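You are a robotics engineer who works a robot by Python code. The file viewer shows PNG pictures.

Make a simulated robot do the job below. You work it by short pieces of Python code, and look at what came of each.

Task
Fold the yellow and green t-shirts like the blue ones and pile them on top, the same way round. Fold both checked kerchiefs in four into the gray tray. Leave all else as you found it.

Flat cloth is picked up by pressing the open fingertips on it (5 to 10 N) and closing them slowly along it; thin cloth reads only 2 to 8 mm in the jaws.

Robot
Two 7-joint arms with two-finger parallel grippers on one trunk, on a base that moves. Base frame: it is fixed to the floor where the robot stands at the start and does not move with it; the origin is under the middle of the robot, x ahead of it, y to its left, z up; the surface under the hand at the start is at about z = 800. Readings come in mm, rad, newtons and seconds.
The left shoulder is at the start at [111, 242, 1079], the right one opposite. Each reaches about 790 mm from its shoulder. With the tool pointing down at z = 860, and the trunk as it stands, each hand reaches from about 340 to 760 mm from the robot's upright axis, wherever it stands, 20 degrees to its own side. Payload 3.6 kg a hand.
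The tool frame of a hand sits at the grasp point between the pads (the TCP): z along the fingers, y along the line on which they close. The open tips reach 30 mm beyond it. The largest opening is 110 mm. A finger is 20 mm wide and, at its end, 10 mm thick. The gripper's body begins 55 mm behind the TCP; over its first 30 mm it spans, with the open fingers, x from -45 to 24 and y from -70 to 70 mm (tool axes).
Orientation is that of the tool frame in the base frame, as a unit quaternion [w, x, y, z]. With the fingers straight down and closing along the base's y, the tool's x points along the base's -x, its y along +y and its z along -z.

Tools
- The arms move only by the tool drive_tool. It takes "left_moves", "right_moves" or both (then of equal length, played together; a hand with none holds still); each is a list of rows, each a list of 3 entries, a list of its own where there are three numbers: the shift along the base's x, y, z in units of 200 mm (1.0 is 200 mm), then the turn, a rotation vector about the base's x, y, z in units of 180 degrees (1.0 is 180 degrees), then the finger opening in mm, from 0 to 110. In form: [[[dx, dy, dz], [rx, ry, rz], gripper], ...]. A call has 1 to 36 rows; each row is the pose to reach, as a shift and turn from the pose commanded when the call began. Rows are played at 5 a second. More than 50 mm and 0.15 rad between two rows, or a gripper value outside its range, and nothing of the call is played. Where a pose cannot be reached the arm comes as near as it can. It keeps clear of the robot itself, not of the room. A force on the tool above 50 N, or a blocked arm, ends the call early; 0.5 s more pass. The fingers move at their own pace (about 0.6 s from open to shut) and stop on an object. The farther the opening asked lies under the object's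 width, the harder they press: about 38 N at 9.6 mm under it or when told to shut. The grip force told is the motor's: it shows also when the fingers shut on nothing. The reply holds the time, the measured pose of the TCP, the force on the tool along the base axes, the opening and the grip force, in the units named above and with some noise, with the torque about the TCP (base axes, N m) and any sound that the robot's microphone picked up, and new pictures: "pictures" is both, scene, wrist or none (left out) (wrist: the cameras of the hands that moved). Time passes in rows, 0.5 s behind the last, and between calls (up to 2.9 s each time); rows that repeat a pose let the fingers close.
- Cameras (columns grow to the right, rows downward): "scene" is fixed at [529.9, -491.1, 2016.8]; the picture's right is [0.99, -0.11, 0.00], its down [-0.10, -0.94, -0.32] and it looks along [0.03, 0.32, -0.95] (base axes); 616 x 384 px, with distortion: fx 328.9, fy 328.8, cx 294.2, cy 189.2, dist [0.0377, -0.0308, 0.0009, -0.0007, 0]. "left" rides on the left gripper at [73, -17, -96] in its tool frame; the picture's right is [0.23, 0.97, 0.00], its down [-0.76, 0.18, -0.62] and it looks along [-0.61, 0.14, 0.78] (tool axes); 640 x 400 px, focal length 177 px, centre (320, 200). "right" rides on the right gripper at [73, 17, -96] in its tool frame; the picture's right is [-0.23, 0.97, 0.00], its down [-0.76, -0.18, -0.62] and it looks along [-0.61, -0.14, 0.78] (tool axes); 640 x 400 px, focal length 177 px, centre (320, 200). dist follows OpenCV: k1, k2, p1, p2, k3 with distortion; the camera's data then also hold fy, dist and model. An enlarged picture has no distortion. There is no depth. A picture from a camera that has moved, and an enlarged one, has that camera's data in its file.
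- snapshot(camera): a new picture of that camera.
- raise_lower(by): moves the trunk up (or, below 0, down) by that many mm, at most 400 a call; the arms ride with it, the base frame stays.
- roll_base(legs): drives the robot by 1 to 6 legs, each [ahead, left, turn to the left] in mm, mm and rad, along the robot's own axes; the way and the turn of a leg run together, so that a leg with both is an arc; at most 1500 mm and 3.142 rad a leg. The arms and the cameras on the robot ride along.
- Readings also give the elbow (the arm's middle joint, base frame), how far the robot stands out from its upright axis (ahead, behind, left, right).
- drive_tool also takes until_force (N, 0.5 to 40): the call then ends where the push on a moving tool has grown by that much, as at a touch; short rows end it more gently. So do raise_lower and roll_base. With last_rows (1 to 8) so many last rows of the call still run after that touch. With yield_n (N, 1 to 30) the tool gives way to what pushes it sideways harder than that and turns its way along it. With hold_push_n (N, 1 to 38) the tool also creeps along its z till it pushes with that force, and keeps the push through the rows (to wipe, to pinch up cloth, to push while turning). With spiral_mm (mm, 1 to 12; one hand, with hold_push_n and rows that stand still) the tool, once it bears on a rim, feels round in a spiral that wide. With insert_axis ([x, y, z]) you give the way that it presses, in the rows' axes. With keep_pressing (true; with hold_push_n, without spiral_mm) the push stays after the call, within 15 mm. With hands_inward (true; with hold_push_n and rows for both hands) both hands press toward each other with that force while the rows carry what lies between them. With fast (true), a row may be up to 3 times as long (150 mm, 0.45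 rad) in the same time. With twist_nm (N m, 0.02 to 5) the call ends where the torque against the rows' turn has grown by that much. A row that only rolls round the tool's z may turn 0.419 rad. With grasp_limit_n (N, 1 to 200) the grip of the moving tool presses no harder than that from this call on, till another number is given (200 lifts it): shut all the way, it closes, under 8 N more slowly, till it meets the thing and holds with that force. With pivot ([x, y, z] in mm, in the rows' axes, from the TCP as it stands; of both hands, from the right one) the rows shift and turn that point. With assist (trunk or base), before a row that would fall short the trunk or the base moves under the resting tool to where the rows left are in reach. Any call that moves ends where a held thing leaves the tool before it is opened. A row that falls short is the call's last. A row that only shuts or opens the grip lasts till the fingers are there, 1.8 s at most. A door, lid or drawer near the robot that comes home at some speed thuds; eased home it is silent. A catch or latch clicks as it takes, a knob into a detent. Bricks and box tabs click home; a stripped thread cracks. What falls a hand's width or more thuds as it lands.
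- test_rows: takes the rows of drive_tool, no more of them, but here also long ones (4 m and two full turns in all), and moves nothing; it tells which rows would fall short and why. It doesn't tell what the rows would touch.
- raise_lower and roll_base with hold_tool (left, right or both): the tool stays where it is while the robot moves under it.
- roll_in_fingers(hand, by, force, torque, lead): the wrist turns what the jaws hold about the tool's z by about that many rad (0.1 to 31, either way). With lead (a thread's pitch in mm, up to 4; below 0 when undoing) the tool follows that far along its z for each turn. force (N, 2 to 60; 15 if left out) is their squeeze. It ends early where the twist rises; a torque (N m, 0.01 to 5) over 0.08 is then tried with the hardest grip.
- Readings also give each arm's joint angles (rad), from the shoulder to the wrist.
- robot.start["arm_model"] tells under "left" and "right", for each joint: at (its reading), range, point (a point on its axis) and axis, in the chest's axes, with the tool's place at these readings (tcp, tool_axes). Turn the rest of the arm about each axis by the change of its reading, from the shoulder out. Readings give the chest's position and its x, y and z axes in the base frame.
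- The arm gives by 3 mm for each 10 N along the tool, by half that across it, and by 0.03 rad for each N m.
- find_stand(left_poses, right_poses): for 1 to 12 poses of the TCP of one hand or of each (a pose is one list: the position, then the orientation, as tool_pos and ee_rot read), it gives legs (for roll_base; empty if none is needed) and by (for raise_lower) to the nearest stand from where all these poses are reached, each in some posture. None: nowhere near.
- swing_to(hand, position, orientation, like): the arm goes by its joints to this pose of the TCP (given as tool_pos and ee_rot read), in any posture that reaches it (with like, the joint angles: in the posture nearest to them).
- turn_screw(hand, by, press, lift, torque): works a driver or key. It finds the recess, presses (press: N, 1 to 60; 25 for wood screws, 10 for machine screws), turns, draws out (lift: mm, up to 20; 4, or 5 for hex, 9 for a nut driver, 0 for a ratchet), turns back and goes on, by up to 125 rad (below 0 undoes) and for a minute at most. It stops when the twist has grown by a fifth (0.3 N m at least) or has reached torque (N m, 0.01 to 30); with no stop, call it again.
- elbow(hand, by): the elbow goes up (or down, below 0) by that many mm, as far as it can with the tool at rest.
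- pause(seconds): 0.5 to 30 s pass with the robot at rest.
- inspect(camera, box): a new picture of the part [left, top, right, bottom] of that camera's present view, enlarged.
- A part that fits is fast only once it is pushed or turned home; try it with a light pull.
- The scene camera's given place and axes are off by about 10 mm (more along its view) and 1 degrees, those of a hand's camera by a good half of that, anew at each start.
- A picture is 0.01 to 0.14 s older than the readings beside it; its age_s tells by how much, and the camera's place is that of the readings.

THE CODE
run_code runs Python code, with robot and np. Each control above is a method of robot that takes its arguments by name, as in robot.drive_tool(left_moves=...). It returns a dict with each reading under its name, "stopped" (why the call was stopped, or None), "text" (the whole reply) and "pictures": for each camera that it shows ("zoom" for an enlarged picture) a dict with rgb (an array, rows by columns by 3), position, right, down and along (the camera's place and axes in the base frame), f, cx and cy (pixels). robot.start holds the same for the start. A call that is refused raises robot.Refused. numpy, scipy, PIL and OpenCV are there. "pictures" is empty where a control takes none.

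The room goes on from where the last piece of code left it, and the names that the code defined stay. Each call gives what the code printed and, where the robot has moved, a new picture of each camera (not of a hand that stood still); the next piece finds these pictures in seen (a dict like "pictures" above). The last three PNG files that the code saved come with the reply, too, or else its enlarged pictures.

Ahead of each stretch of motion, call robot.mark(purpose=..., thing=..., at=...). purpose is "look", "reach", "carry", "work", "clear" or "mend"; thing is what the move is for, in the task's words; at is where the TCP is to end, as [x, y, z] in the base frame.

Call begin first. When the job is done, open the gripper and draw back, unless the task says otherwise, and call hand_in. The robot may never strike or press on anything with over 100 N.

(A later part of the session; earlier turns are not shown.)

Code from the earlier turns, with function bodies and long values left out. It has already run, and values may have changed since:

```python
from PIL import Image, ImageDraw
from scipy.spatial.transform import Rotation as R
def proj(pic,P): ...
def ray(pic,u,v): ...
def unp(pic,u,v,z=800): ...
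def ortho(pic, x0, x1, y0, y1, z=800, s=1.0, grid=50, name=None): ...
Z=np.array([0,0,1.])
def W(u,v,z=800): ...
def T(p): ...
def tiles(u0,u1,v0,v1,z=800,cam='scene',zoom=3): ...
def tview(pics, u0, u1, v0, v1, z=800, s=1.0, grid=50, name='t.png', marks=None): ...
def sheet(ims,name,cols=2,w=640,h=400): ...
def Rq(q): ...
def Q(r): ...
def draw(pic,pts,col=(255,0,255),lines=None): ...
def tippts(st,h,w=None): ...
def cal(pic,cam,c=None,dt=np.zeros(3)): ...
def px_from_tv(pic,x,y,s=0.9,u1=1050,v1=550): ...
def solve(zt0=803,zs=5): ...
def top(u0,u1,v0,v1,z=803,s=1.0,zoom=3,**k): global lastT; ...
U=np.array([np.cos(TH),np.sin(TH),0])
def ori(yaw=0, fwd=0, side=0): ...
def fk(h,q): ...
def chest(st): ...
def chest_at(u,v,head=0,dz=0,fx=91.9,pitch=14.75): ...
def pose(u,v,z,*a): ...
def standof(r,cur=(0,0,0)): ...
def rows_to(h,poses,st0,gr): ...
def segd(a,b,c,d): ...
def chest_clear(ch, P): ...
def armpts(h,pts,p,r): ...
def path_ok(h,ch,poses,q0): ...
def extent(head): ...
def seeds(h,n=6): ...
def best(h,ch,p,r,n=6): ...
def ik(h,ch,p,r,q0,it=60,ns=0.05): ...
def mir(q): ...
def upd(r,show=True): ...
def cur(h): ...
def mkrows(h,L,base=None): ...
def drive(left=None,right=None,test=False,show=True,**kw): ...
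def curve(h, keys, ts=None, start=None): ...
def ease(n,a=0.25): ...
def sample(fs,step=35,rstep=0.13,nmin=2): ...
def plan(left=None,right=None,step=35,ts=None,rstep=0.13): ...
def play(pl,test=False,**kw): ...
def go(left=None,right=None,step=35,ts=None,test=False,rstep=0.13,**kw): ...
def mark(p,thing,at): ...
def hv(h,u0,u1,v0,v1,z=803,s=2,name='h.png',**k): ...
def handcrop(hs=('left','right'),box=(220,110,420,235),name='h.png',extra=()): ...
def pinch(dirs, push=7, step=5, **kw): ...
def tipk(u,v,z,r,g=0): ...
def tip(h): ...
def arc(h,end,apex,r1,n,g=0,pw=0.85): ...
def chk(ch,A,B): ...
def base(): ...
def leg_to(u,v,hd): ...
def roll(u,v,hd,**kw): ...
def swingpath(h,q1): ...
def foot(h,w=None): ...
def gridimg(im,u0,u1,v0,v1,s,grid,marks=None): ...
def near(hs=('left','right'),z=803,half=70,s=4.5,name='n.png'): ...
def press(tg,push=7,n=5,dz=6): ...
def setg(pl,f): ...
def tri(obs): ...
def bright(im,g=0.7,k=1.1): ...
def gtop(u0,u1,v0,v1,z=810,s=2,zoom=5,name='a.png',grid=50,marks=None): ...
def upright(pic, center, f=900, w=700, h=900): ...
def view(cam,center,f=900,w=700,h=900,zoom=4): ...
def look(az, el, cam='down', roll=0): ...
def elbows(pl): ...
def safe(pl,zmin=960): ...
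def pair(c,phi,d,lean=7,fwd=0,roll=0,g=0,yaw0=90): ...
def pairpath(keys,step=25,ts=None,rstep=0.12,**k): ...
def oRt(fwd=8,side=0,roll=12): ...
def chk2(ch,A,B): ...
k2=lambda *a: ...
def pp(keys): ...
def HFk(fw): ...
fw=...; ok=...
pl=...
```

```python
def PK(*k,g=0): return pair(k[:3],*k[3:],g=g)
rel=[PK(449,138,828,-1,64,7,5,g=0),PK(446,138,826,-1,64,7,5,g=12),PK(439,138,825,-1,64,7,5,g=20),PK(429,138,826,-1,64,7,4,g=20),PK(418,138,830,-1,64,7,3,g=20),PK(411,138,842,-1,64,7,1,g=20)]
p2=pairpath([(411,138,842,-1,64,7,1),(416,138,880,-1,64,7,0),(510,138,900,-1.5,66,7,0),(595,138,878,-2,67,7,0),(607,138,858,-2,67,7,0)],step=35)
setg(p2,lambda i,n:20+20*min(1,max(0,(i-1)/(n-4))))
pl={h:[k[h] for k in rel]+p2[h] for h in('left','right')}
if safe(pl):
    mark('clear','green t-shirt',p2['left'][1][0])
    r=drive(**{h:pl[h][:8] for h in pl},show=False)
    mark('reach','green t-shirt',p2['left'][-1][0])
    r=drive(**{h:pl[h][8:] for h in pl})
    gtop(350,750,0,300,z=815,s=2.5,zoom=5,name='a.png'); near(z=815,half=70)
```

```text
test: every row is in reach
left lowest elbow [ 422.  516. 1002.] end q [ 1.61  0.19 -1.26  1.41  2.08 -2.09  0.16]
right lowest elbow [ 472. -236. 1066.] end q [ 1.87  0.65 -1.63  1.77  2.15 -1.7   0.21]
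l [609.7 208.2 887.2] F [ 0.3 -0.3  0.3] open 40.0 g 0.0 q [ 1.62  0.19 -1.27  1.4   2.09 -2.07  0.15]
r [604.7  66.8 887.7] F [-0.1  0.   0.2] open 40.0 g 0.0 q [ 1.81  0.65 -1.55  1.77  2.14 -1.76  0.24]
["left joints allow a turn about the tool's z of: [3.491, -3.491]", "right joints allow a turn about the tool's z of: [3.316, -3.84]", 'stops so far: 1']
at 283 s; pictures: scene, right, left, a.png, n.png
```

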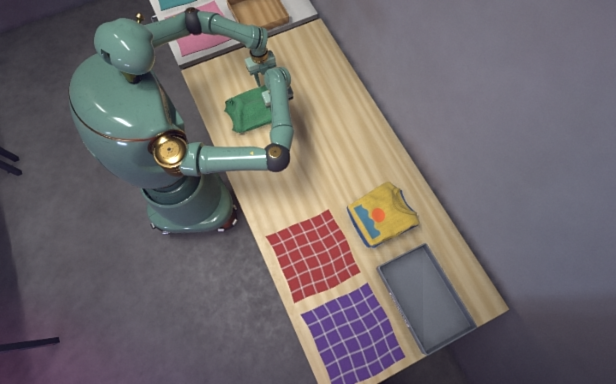

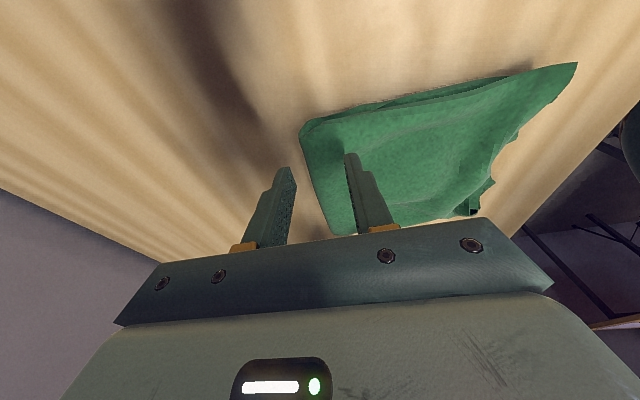

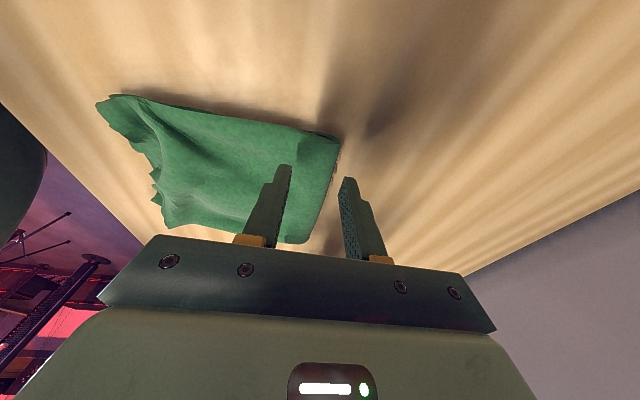

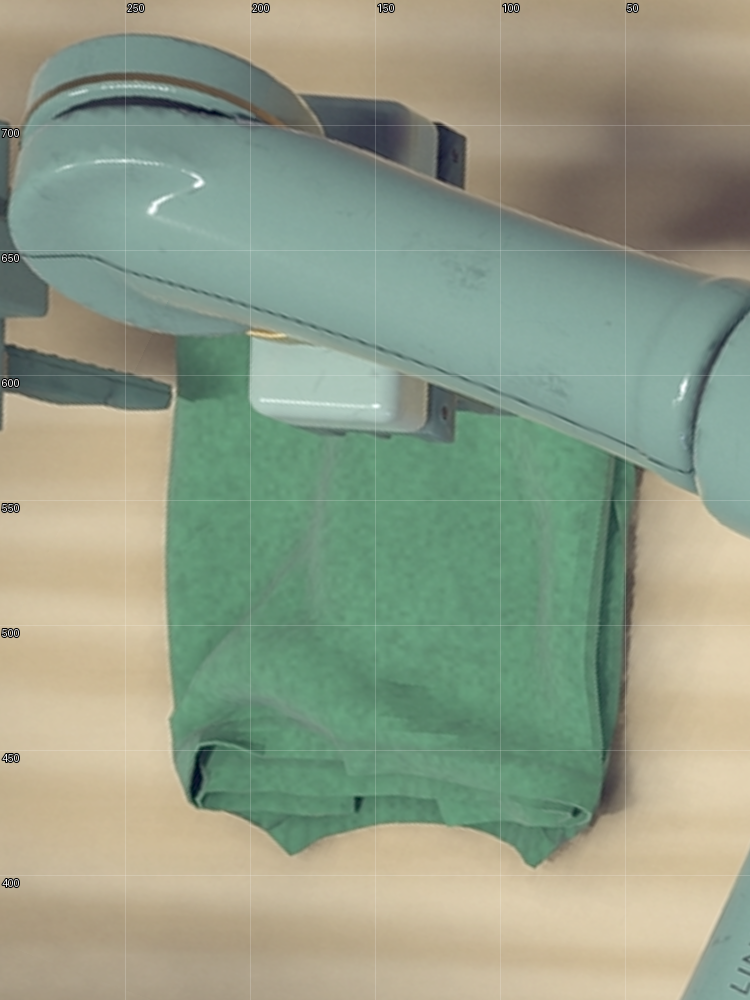

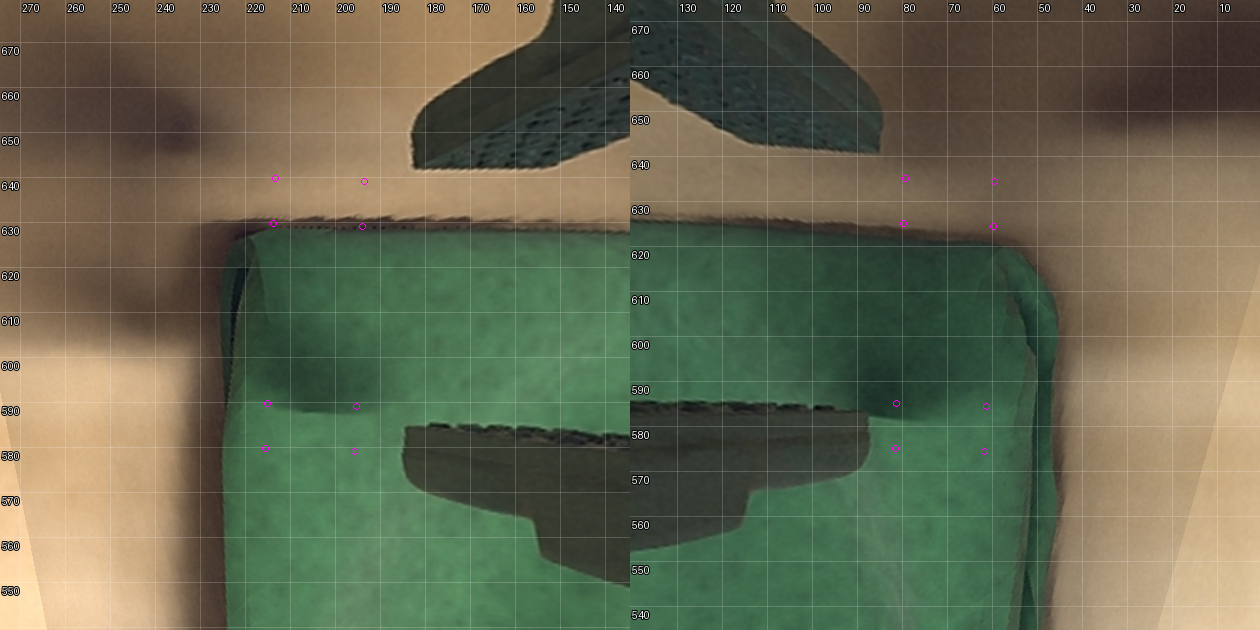

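```python
d=PK(609,137,850,-3,66,7,0); rl,rr=d['left'][1],d['right'][1]
mark('reach','green t-shirt',W(613,206,833))
r=drive(left=[tipk(612,203,842,rl,40),tipk(613,203,826,rl,40)],right=[tipk(605.5,71,842,rr,40),tipk(605.5,71,826,rr,40)],show=False)
r=press({'left':(613,203,802,rl),'right':(605.5,71,802,rr)},push=6)
print(tip('left'),tip('right'))
handcrop(name='g.png')
dn=R.from_rotvec(Z*np.radians(-3)).apply(-U)
mark('work','green t-shirt',W(596,206,833))
r=pinch({'left':dn,'right':dn},push=6)
print(tip('left'),tip('right'))
handcrop()
```

```text
l [612.7 206.1 835.2] F [ 0.6 -0.2  6.2] open 40.0 g 0.1 q [ 1.49  0.17 -1.25  1.36  1.93 -2.01  0.05]
r [605.4  67.5 835.9] F [-0.1  0.3  6.7] open 40.0 g 0.1 q [ 1.69  0.64 -1.57  1.75  1.99 -1.67  0.21]
["left joints allow a turn about the tool's z of: [3.142, -3.665]", "right joints allow a turn about the tool's z of: [3.316, -3.316]", 'stops so far: 1']
[612.635 202.41  805.434] [605.665  71.239 806.13 ]
l [596.1 206.8 836. ] F [ 2.1 -0.5  6.3] open 7.0 g 24.6 q [ 1.49  0.2  -1.27  1.46  1.94 -2.02  0.11]
r [587.9  68.8 836.7] F [ 1.5 -0.1  5.6] open 7.0 g 23.1 q [ 1.7   0.66 -1.58  1.84  1.97 -1.66  0.28]
["left joints allow a turn about the tool's z of: [3.316, -3.665]", "right joints allow a turn about the tool's z of: [3.142, -3.491]", 'stops so far: 1']
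[596.042 203.02  806.234] [588.476  72.509 806.938]
at 288 s; pictures: scene, right, left, g.png, h.png
```

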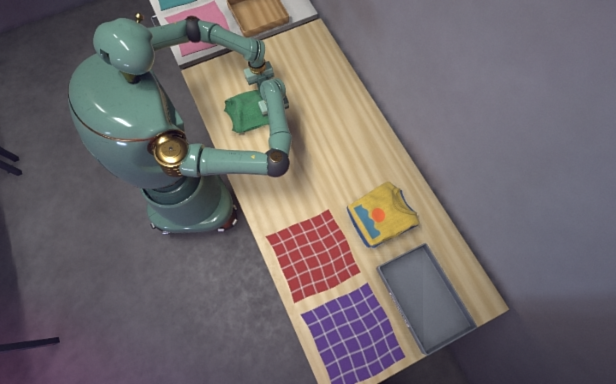

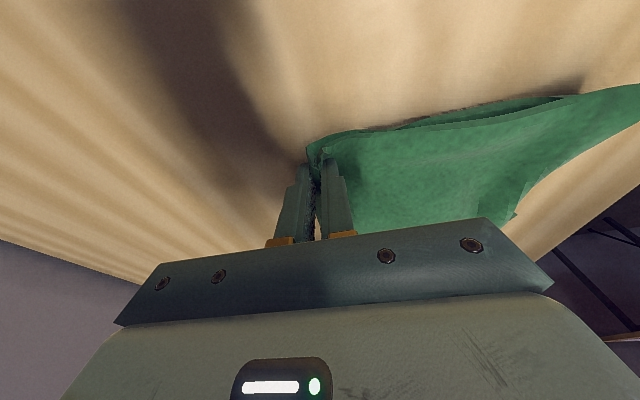

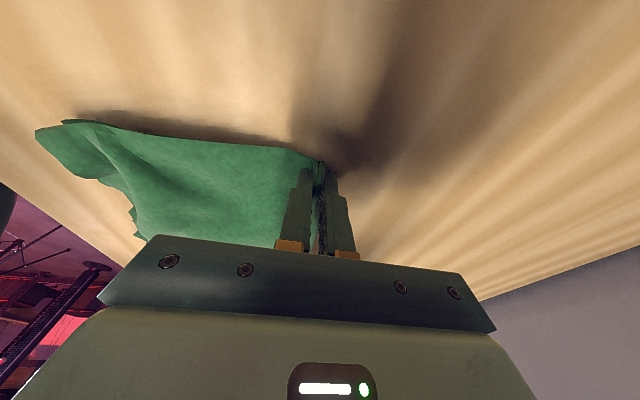

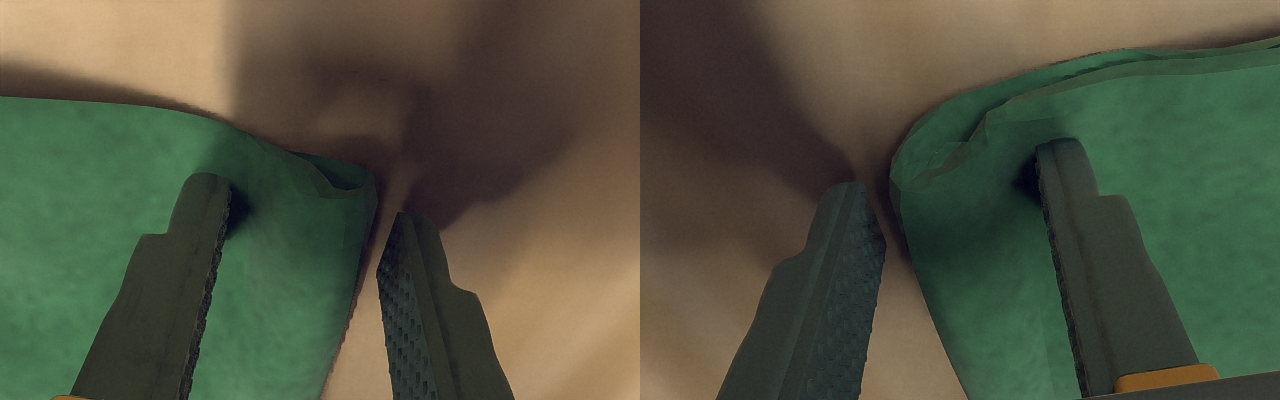

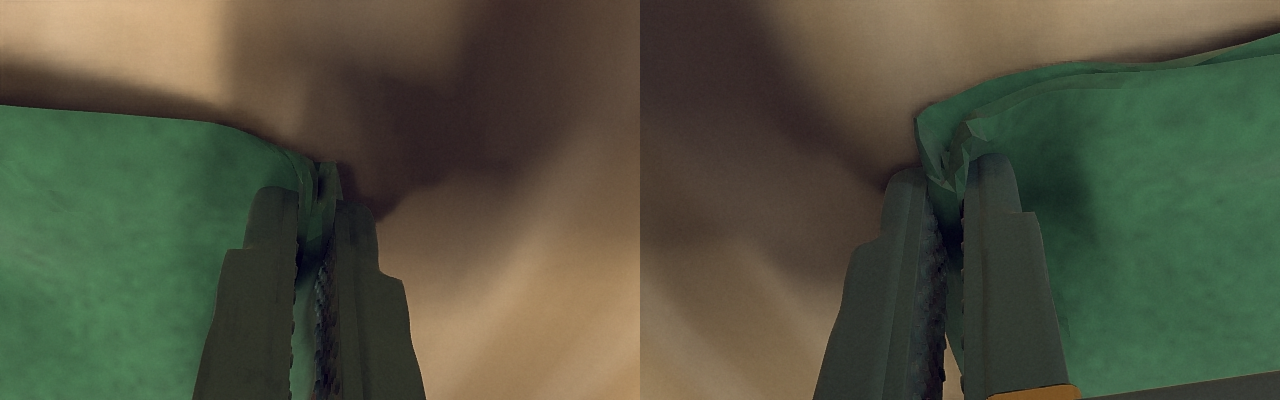

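```python
pl=pairpath([(592.3,137.8,806.6,-3.2,65.4,7,0),(590,139,850,-2.5,65.6,7,4),(598,150,930,0,65.7,7,14),(640,180,1020,3,65.7,7,27),(725,224,1100,6.8,65.7,7,39)],step=28)
if safe(pl):
    mark('carry','green t-shirt',pl['left'][-1][0])
    r=play(pl)
    gtop(620,930,-650,-340,z=858,s=3,zoom=6,name='a.png',grid=20)
    handcrop(box=(120,0,520,250))
```

```text
test: every row is in reach
left lowest elbow [433. 468. 990.] end q [ 1.91  0.31 -1.05  1.47  1.73 -2.08  0.13]
right lowest elbow [ 477. -223. 1051.] end q [ 2.1   0.35 -1.35  1.45  1.8  -1.8   0.08]
l [ 697.4  290.8 1120.3] F [ 0.1 -1.1  0.1] open 6.8 g 23.2 q [ 1.92  0.31 -1.07  1.48  1.73 -2.07  0.14]
r [ 714.1  152.6 1119.9] F [-0.4  1.2 -0.4] open 6.5 g 21.7 q [ 2.11  0.36 -1.36  1.46  1.82 -1.8   0.09]
["left joints allow a turn about the tool's z of: [3.142, -2.967]", "right joints allow a turn about the tool's z of: [2.967, -3.142]", 'stops so far: 1']
at 293 s; pictures: scene, right, left, a.png, h.png
```

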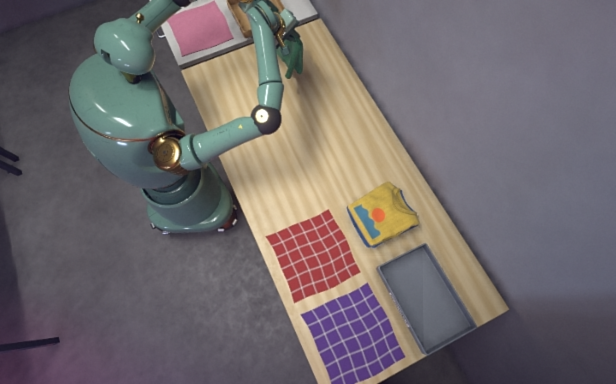

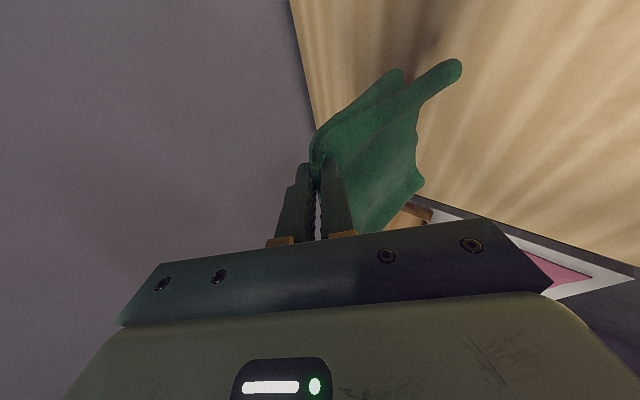

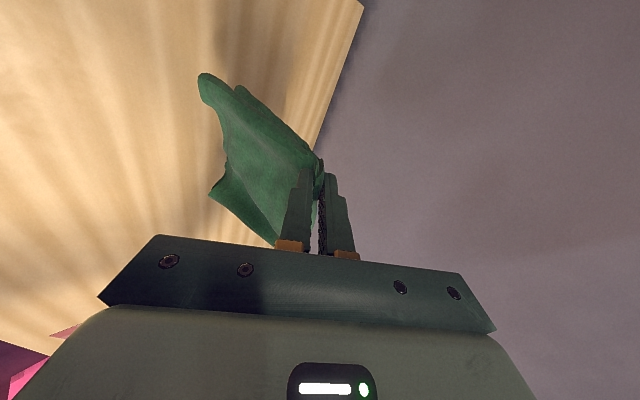

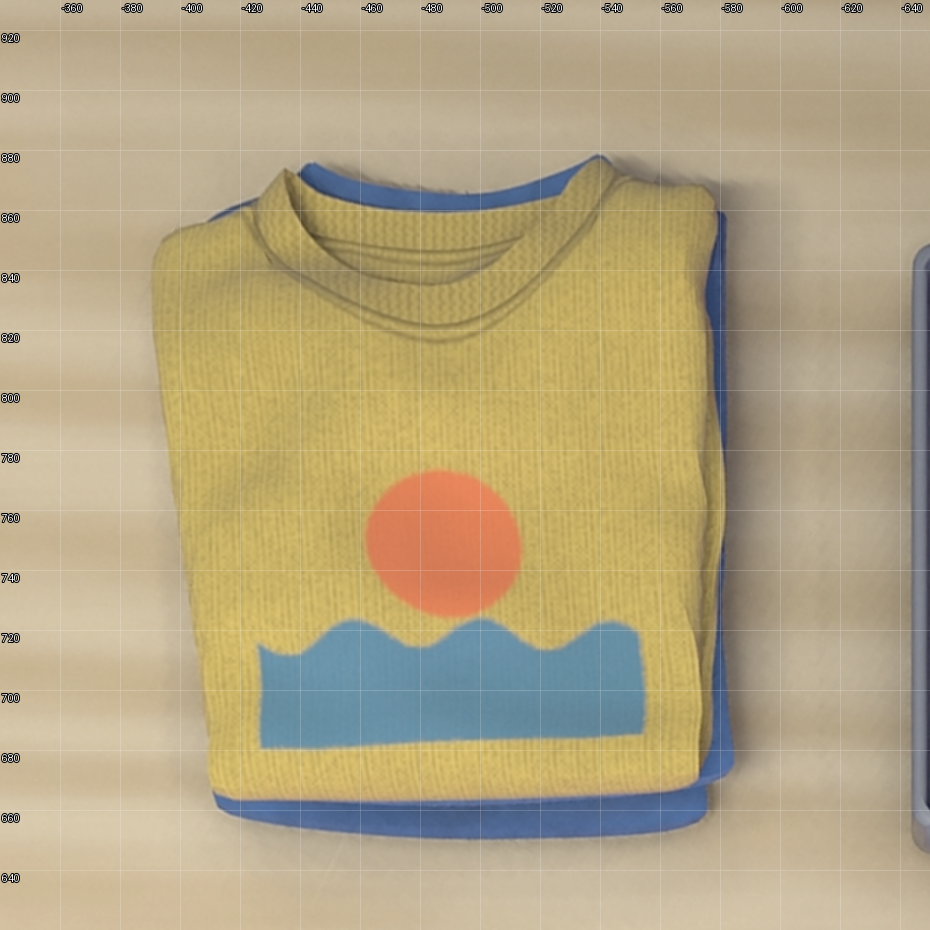

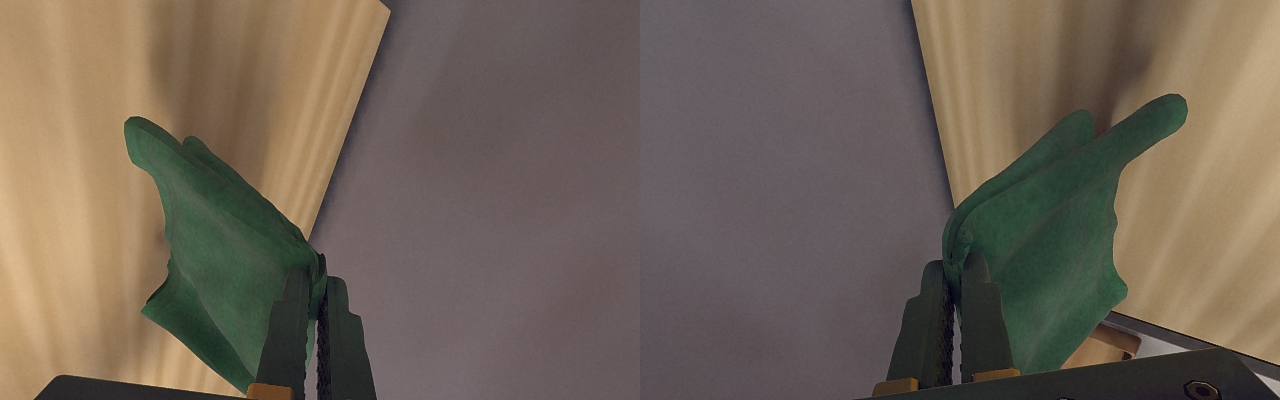

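```python
mark('carry','green t-shirt',W(740,-428,1120))
r=roll(85,-494,0)
print(r['stopped'],tip('left'),tip('right'))
a=robot.inspect(camera='scene',box=[290,130,450,260])['pictures']['zoom']
Image.fromarray(bright(a['rgb'],0.75,1.0)).save('a.png')
handcrop(box=(120,0,520,250))
```

```text
l [ 733.9 -440.8 1119.6] F [ 0.3 -0.9  0. ] open 6.8 g 23.8 q [ 1.92  0.31 -1.07  1.48  1.73 -2.07  0.14]
r [ 733.6 -579.7 1119.9] F [-0.1  1.  -0.4] open 6.5 g 21.5 q [ 2.11  0.36 -1.36  1.45  1.82 -1.8   0.08]
['stops so far: 1']
base [  85.8 -507.9   -0.6] chest [ 176. -508. 1083.]
None [ 752.736 -444.151 1096.503] [ 752.259 -576.497 1096.637]
at 297 s; pictures: scene, right, left, a.png, h.png
```

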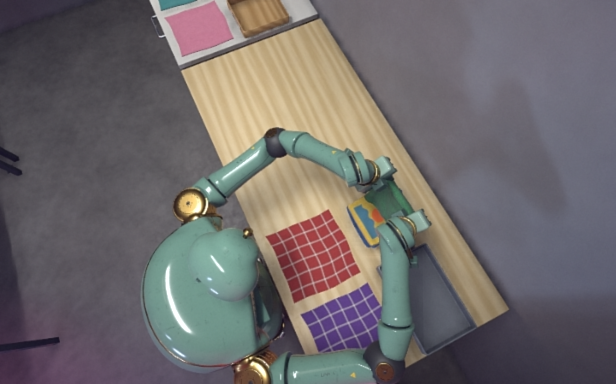

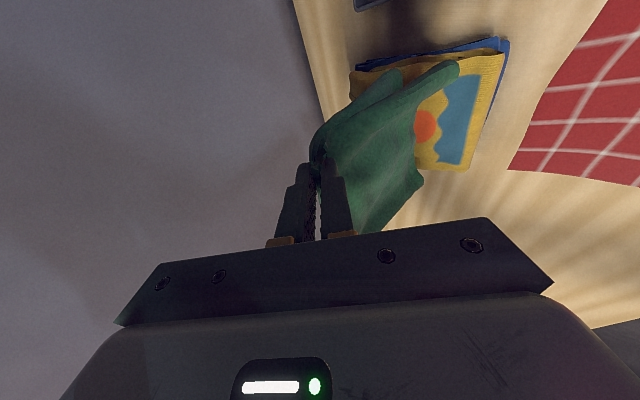

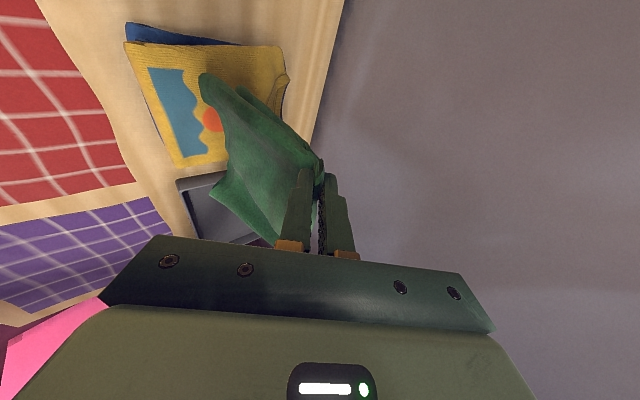

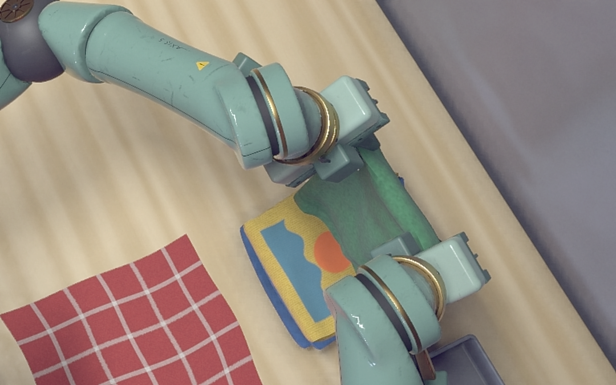

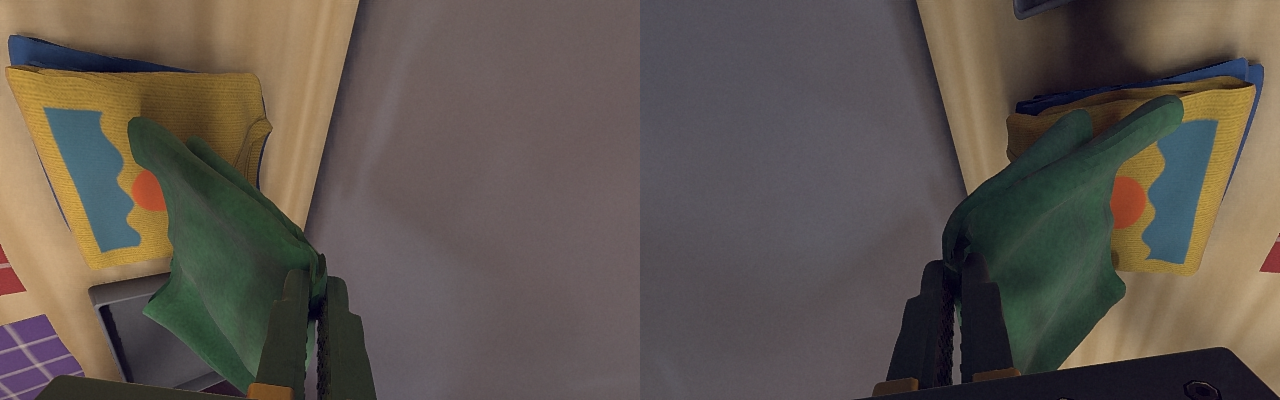

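```python
zl=robot.inspect(camera='left',box=[100,10,340,250])['pictures']['zoom']; zr=robot.inspect(camera='right',box=[300,0,540,240])['pictures']['zoom']
print(zl['rgb'].shape,zr['rgb'].shape)
Image.fromarray(bright(zl['rgb'],0.6,1.0)).resize((zl['rgb'].shape[1]*2,zl['rgb'].shape[0]*2),Image.LANCZOS).save('a.png')
Image.fromarray(bright(zr['rgb'],0.6,1.0)).resize((zr['rgb'].shape[1]*2,zr['rgb'].shape[0]*2),Image.LANCZOS).save('b.png')
```

```text
(400, 640, 3) (400, 640, 3)
at 298 s; pictures: a.png, b.png
```

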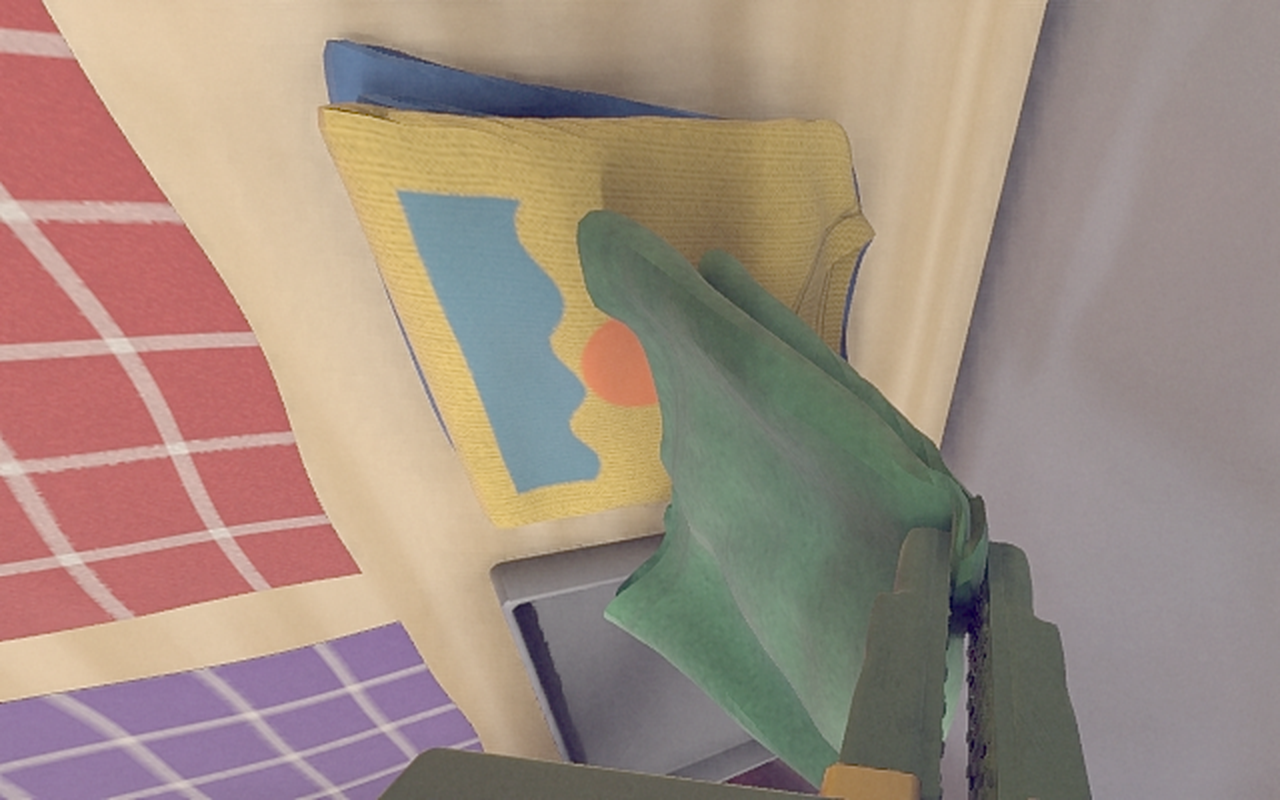

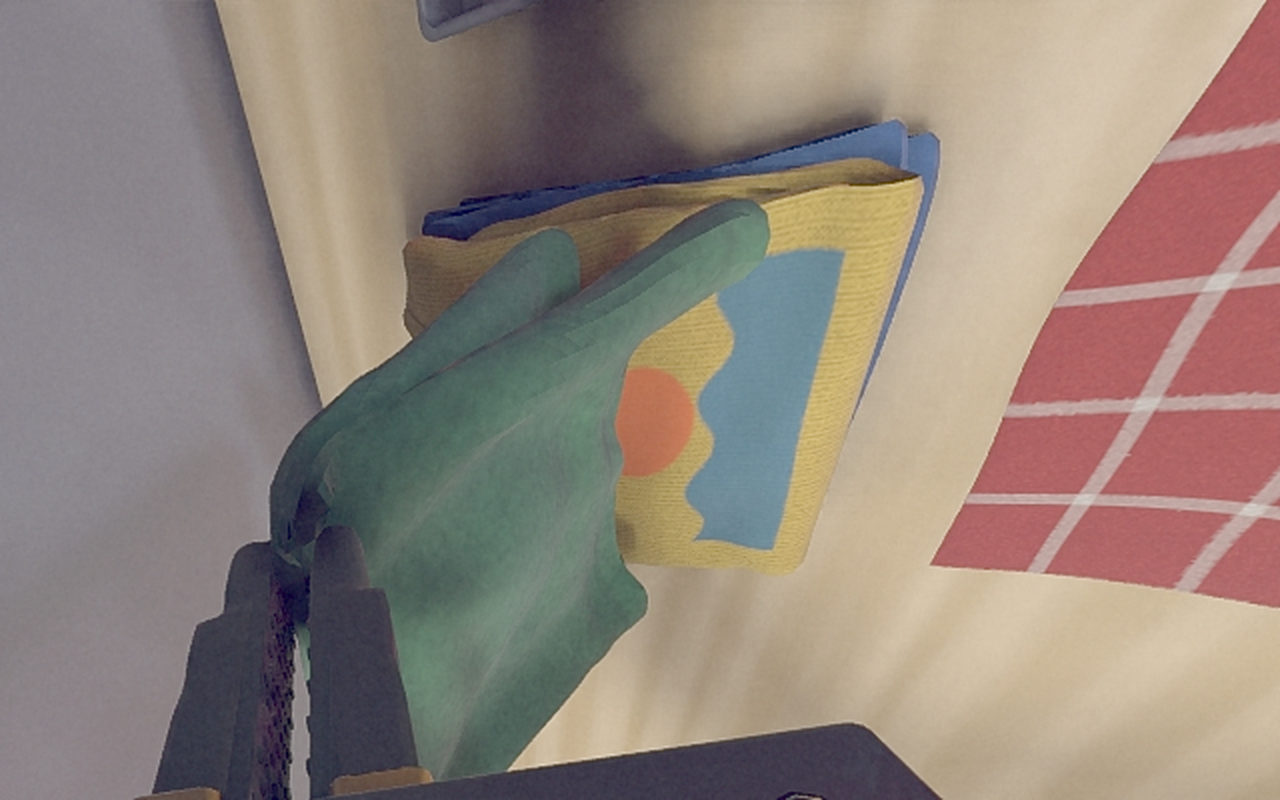

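```python
cl,cr=cal(zl,'left'),cal(zr,'right')
def t2(a,b): 
    P,e=tri([(cl,np.array(a)/2),(cr,np.array(b)/2)]); return P.round(),e
print('print near-left',t2((398,191),(773,549)))
print('print near-right',t2((517,493),(845,251)))
print('print far-left',t2((519,199),(697,539)))
print('sun near',t2((581,362),(697,420)))
print('fold left corner',t2((320,110),(797,571)))
print('fold right corner',t2((500,528),(922,178)))
print('hem left',t2((590,225),(645,605)))
print('hem right',t2((607,615),(762,215)))
sc=cal(robot.inspect(camera='scene',box=[290,130,450,260])['pictures']['zoom'],'scene')
# yellow collar tip (left) : scene top view had (873,-435) at z=858
P=W(873,-435,858); sc0=cal(robot.snapshot(camera='scene')['pictures']['scene'],'scene')
print('collar tip',tri([(cl,np.array((874,235))/2),(sc0,proj(sc0,P))]))
P=W(850,-394,858); print('shoulder',tri([(cl,np.array((838,124))/2),(sc0,proj(sc0,P))]))
P=W(868,-576,858); print('shoulder R',tri([(cr,np.array((408,240))/2),(sc0,proj(sc0,P))]))
```

```text
print near-left (array([ 675., -438.,  876.]), [array([-3.7, -0.4]), array([-2.3, -0.3])])
print near-right (array([ 681., -561.,  869.]), [array([-1.1,  0.1]), array([-1.7,  0.2])])
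print far-left (array([ 708., -437.,  874.]), [array([-4.3, -0.6]), array([-2.9, -0.2])])
sun near (array([ 718., -498.,  870.]), [array([-2.8, -0.1]), array([-2.7,  0.1])])
fold left corner (array([ 663., -421.,  867.]), [array([-4.5, -0.7]), array([-2.5, -0.4])])
fold right corner (array([ 669., -580.,  869.]), [array([-2.8,  0.4]), array([-4.9,  0.8])])
hem left (array([ 718., -429.,  922.]), [array([-6.2, -0.9]), array([-3.9, -0.2])])
hem right (array([ 699., -593.,  932.]), [array([-0.,  0.]), array([-0.,  0.])])
collar tip (array([ 867.185, -437.258,  866.312]), [array([ 1.9, -0.3]), array([-0.4,  0.4])])
shoulder (array([ 844.895, -396.146,  862.66 ]), [array([ 3.3, -0.3]), array([-0.6,  0.6])])
shoulder R (array([ 885.189, -574.276,  820.268]), [array([0.1, 0.1]), array([0., 0.])])
at 298 s; pictures: 847_zoom.png
```

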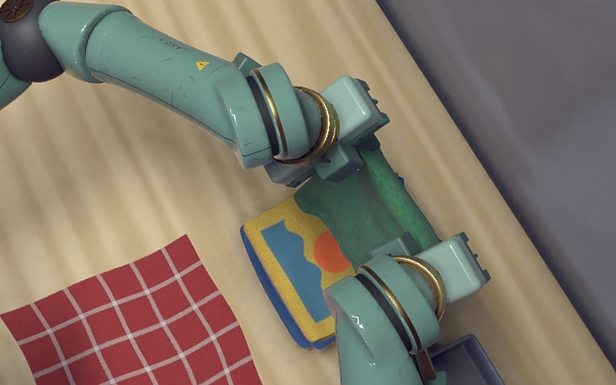

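```python
c0=(tip('left')+tip('right'))/2; print(c0)
def LD(uo,fo): return [(*c0,-0.3,65.6,7,39),(830,-500,1092,0,65.4,7,(39+fo)/2+2),(uo-6,-496,1070,0,65.4,7,fo),(uo,-495,1046,0,65.4,7,fo),(uo-30,-495,1040,0,65.4,7,fo-3),(825,-496,1034,0,65.4,7,48),(770,-497,1003,0,65.4,7,43),(725,-498,950,0,65.4,7,38),(697,-499,903,0,65.4,7,36),(686,-499,886,0,65.4,7,38)]
for uo,fo in ((905,62),(900,58),(890,58),(890,54)):
    pl=pairpath(LD(uo,fo),step=25); print(uo,fo,len(pl['left']),safe(pl))
```

```text
[ 752.498 -510.324 1096.57 ]
test: every row is in reach
left lowest elbow [ 468. -143.  980.] end q [ 1.44  0.5  -1.18  1.97  1.32 -1.92  0.32]
right lowest elbow [ 480. -870. 1053.] end q [ 1.74  0.48 -1.53  1.91  1.35 -1.66  0.41]
905 62 25 True
test: every row is in reach
left lowest elbow [ 468. -142.  980.] end q [ 1.44  0.5  -1.18  1.97  1.32 -1.92  0.32]
right lowest elbow [ 480. -870. 1053.] end q [ 1.74  0.48 -1.53  1.91  1.35 -1.66  0.41]
900 58 24 True
test: every row is in reach
left lowest elbow [ 468. -142.  981.] end q [ 1.44  0.5  -1.19  1.97  1.32 -1.92  0.32]
right lowest elbow [ 480. -870. 1054.] end q [ 1.74  0.48 -1.53  1.91  1.35 -1.66  0.41]
890 58 23 True
test: every row is in reach
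left lowest elbow [ 468. -142.  981.] end q [ 1.45  0.51 -1.19  1.97  1.32 -1.91  0.32]
right lowest elbow [ 480. -870. 1054.] end q [ 1.74  0.48 -1.54  1.91  1.35 -1.66  0.41]
890 54 23 True
at 298 s; pictures: scene
```

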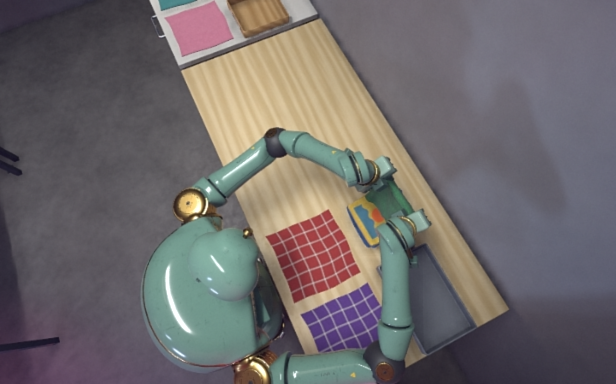

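```python
K=LD(896,56)
pl=pairpath(K[:3]+[(896,-495,1048,0,65.4,7,56)],step=22)
mark('carry','green t-shirt',pl['left'][-1][0])
r=play(pl)
def bigs(boxl=(60,0,380,200),boxr=(260,0,580,200)):
    global cl,cr
    zl=robot.inspect(camera='left',box=list(boxl))['pictures']['zoom']; zr=robot.inspect(camera='right',box=list(boxr))['pictures']['zoom']
    cl,cr=cal(zl,'left'),cal(zr,'right')
    for z_,n in((zl,'a.png'),(zr,'b.png')): Image.fromarray(bright(z_['rgb'],0.6,1.0)).resize((1280,800),Image.LANCZOS).save(n)
bigs()
```

```text
l [ 871.3 -426.8 1063.9] F [-0.1 -1.2 -0.1] open 6.8 g 22.9 q [ 1.75  0.21 -1.07  1.09  1.05 -1.38 -0.36]
r [ 871.4 -563.7 1065. ] F [ 0.   1.3 -0.2] open 6.5 g 21.4 q [ 1.91  0.15 -1.37  0.99  1.19 -1.24 -0.29]
["left joints allow a turn about the tool's z of: [2.793, -4.014]", "right joints allow a turn about the tool's z of: [3.84, -2.793]", 'stops so far: 1']
at 300 s; pictures: scene, right, left, a.png, b.png
```

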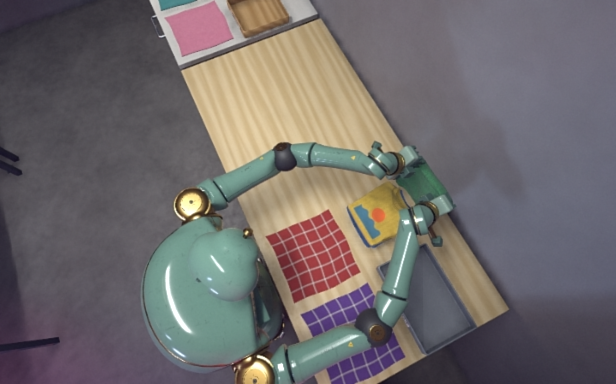

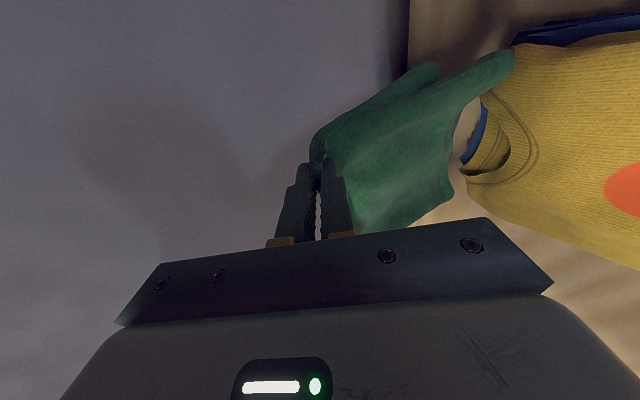

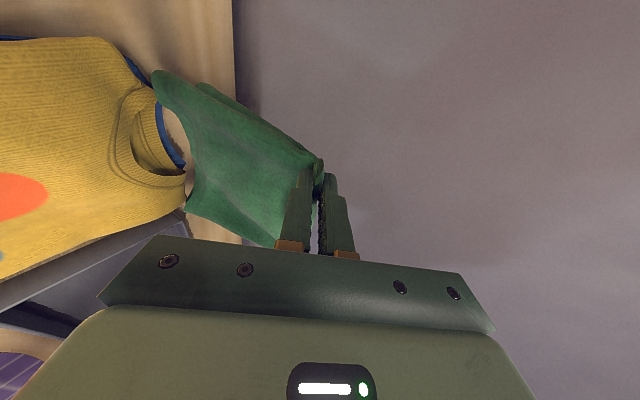

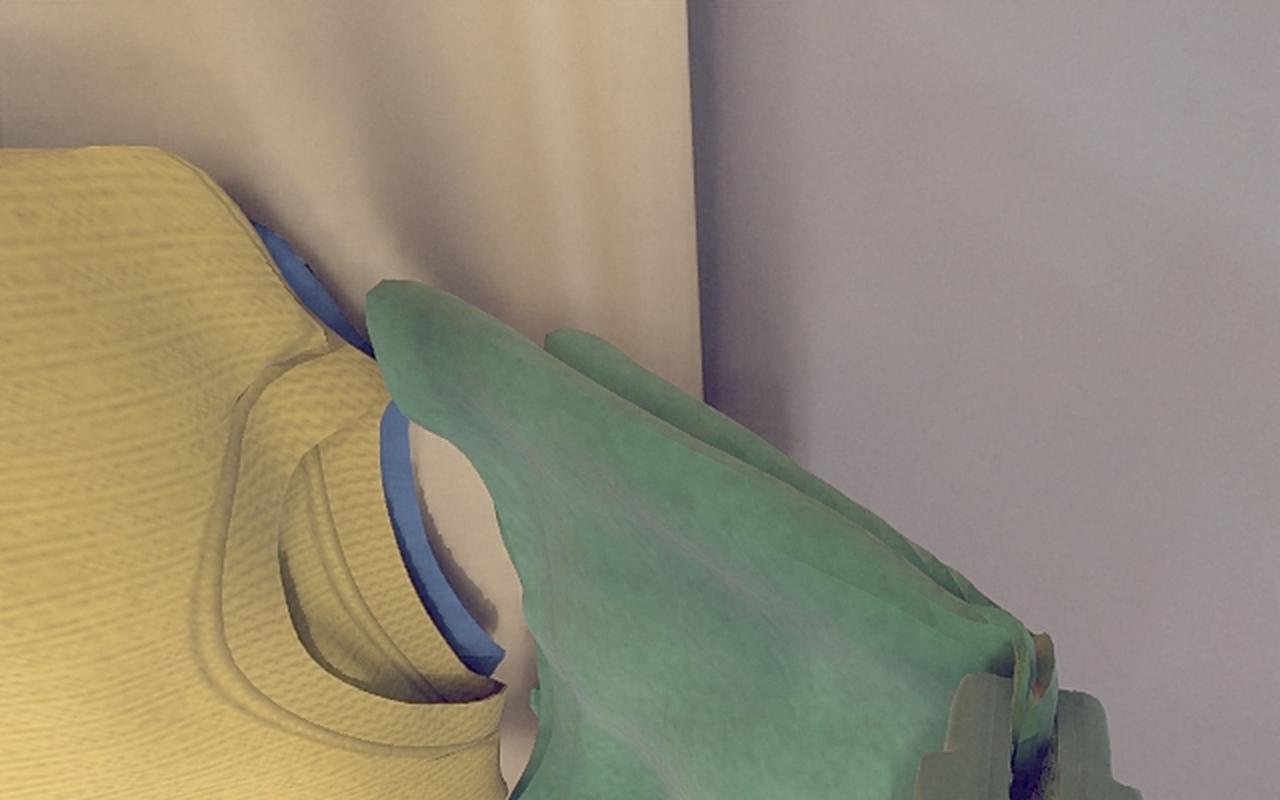

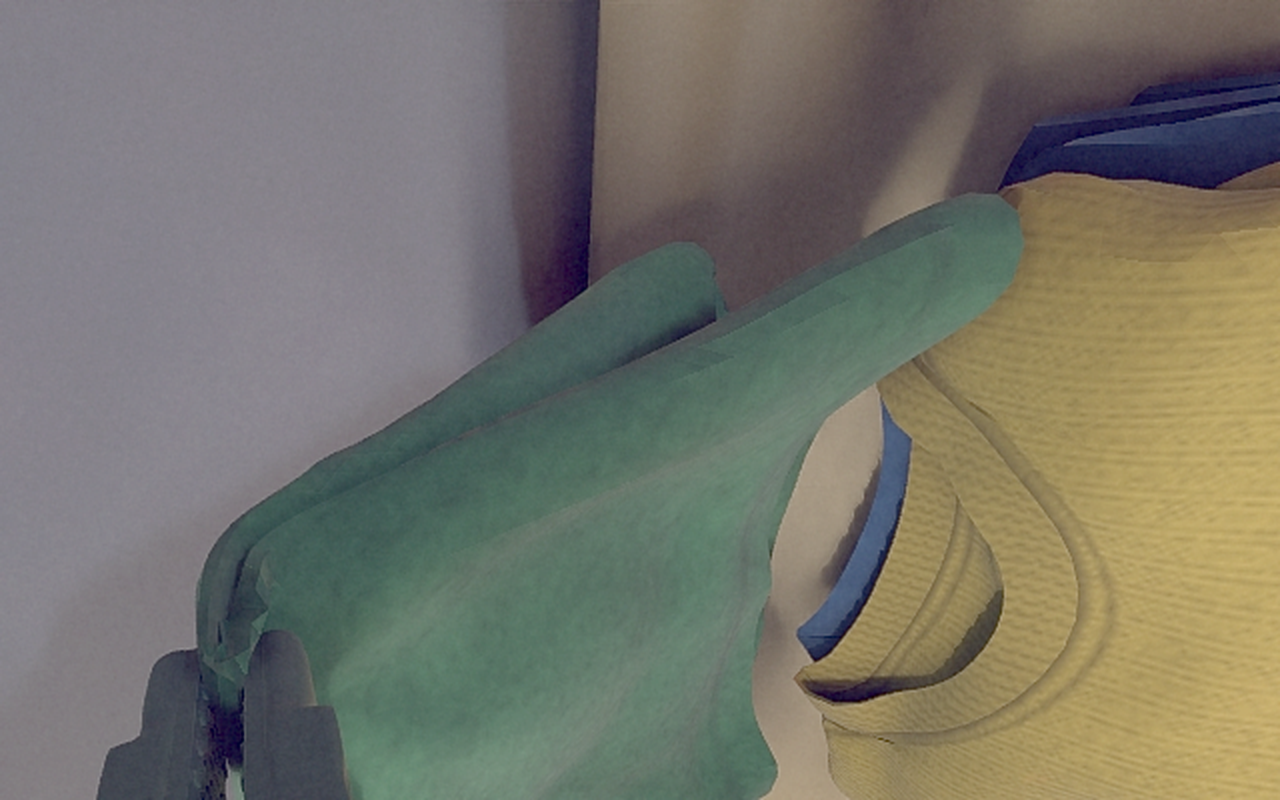

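```python
K2=[(896,-495,1048,0,65.4,7,56),(888,-495,1039,0,65.4,7,55),(860,-495,1035,0,65.4,7,52),(820,-496,1026,0,65.4,7,48),(770,-497,999,0,65.4,7,43),(725,-498,951,0,65.4,7,38),(699,-499,907,0,65.4,7,36),(690,-499,890,0,65.4,7,38)]
pl=pairpath(K2,step=20)
if safe(pl):
    mark('carry','green t-shirt',pl['left'][-1][0])
    r=play(pl)
    bigs((200,0,560,225),(80,0,440,225))
    gtop(620,930,-650,-340,z=885,s=3,zoom=6,name='c.png',grid=20)
```

```text
test: every row is in reach
left lowest elbow [ 469. -143.  984.] end q [ 1.46  0.5  -1.19  1.95  1.33 -1.91  0.31]
right lowest elbow [ 481. -869. 1053.] end q [ 1.74  0.47 -1.51  1.9   1.36 -1.67  0.39]
l [ 671.2 -430.   914.4] F [ 0.4 -0.8  0.2] open 6.8 g 22.8 q [ 1.46  0.5  -1.19  1.95  1.34 -1.92  0.32]
r [ 671.2 -568.3  912.6] F [-0.3  0.7  0.2] open 6.5 g 20.9 q [ 1.75  0.48 -1.54  1.9   1.35 -1.64  0.39]
["left joints allow a turn about the tool's z of: [3.316, -3.491]", "right joints allow a turn about the tool's z of: [2.618, -3.491]", 'stops so far: 1']
at 306 s; pictures: scene, right, left, a.png, b.png, c.png
```

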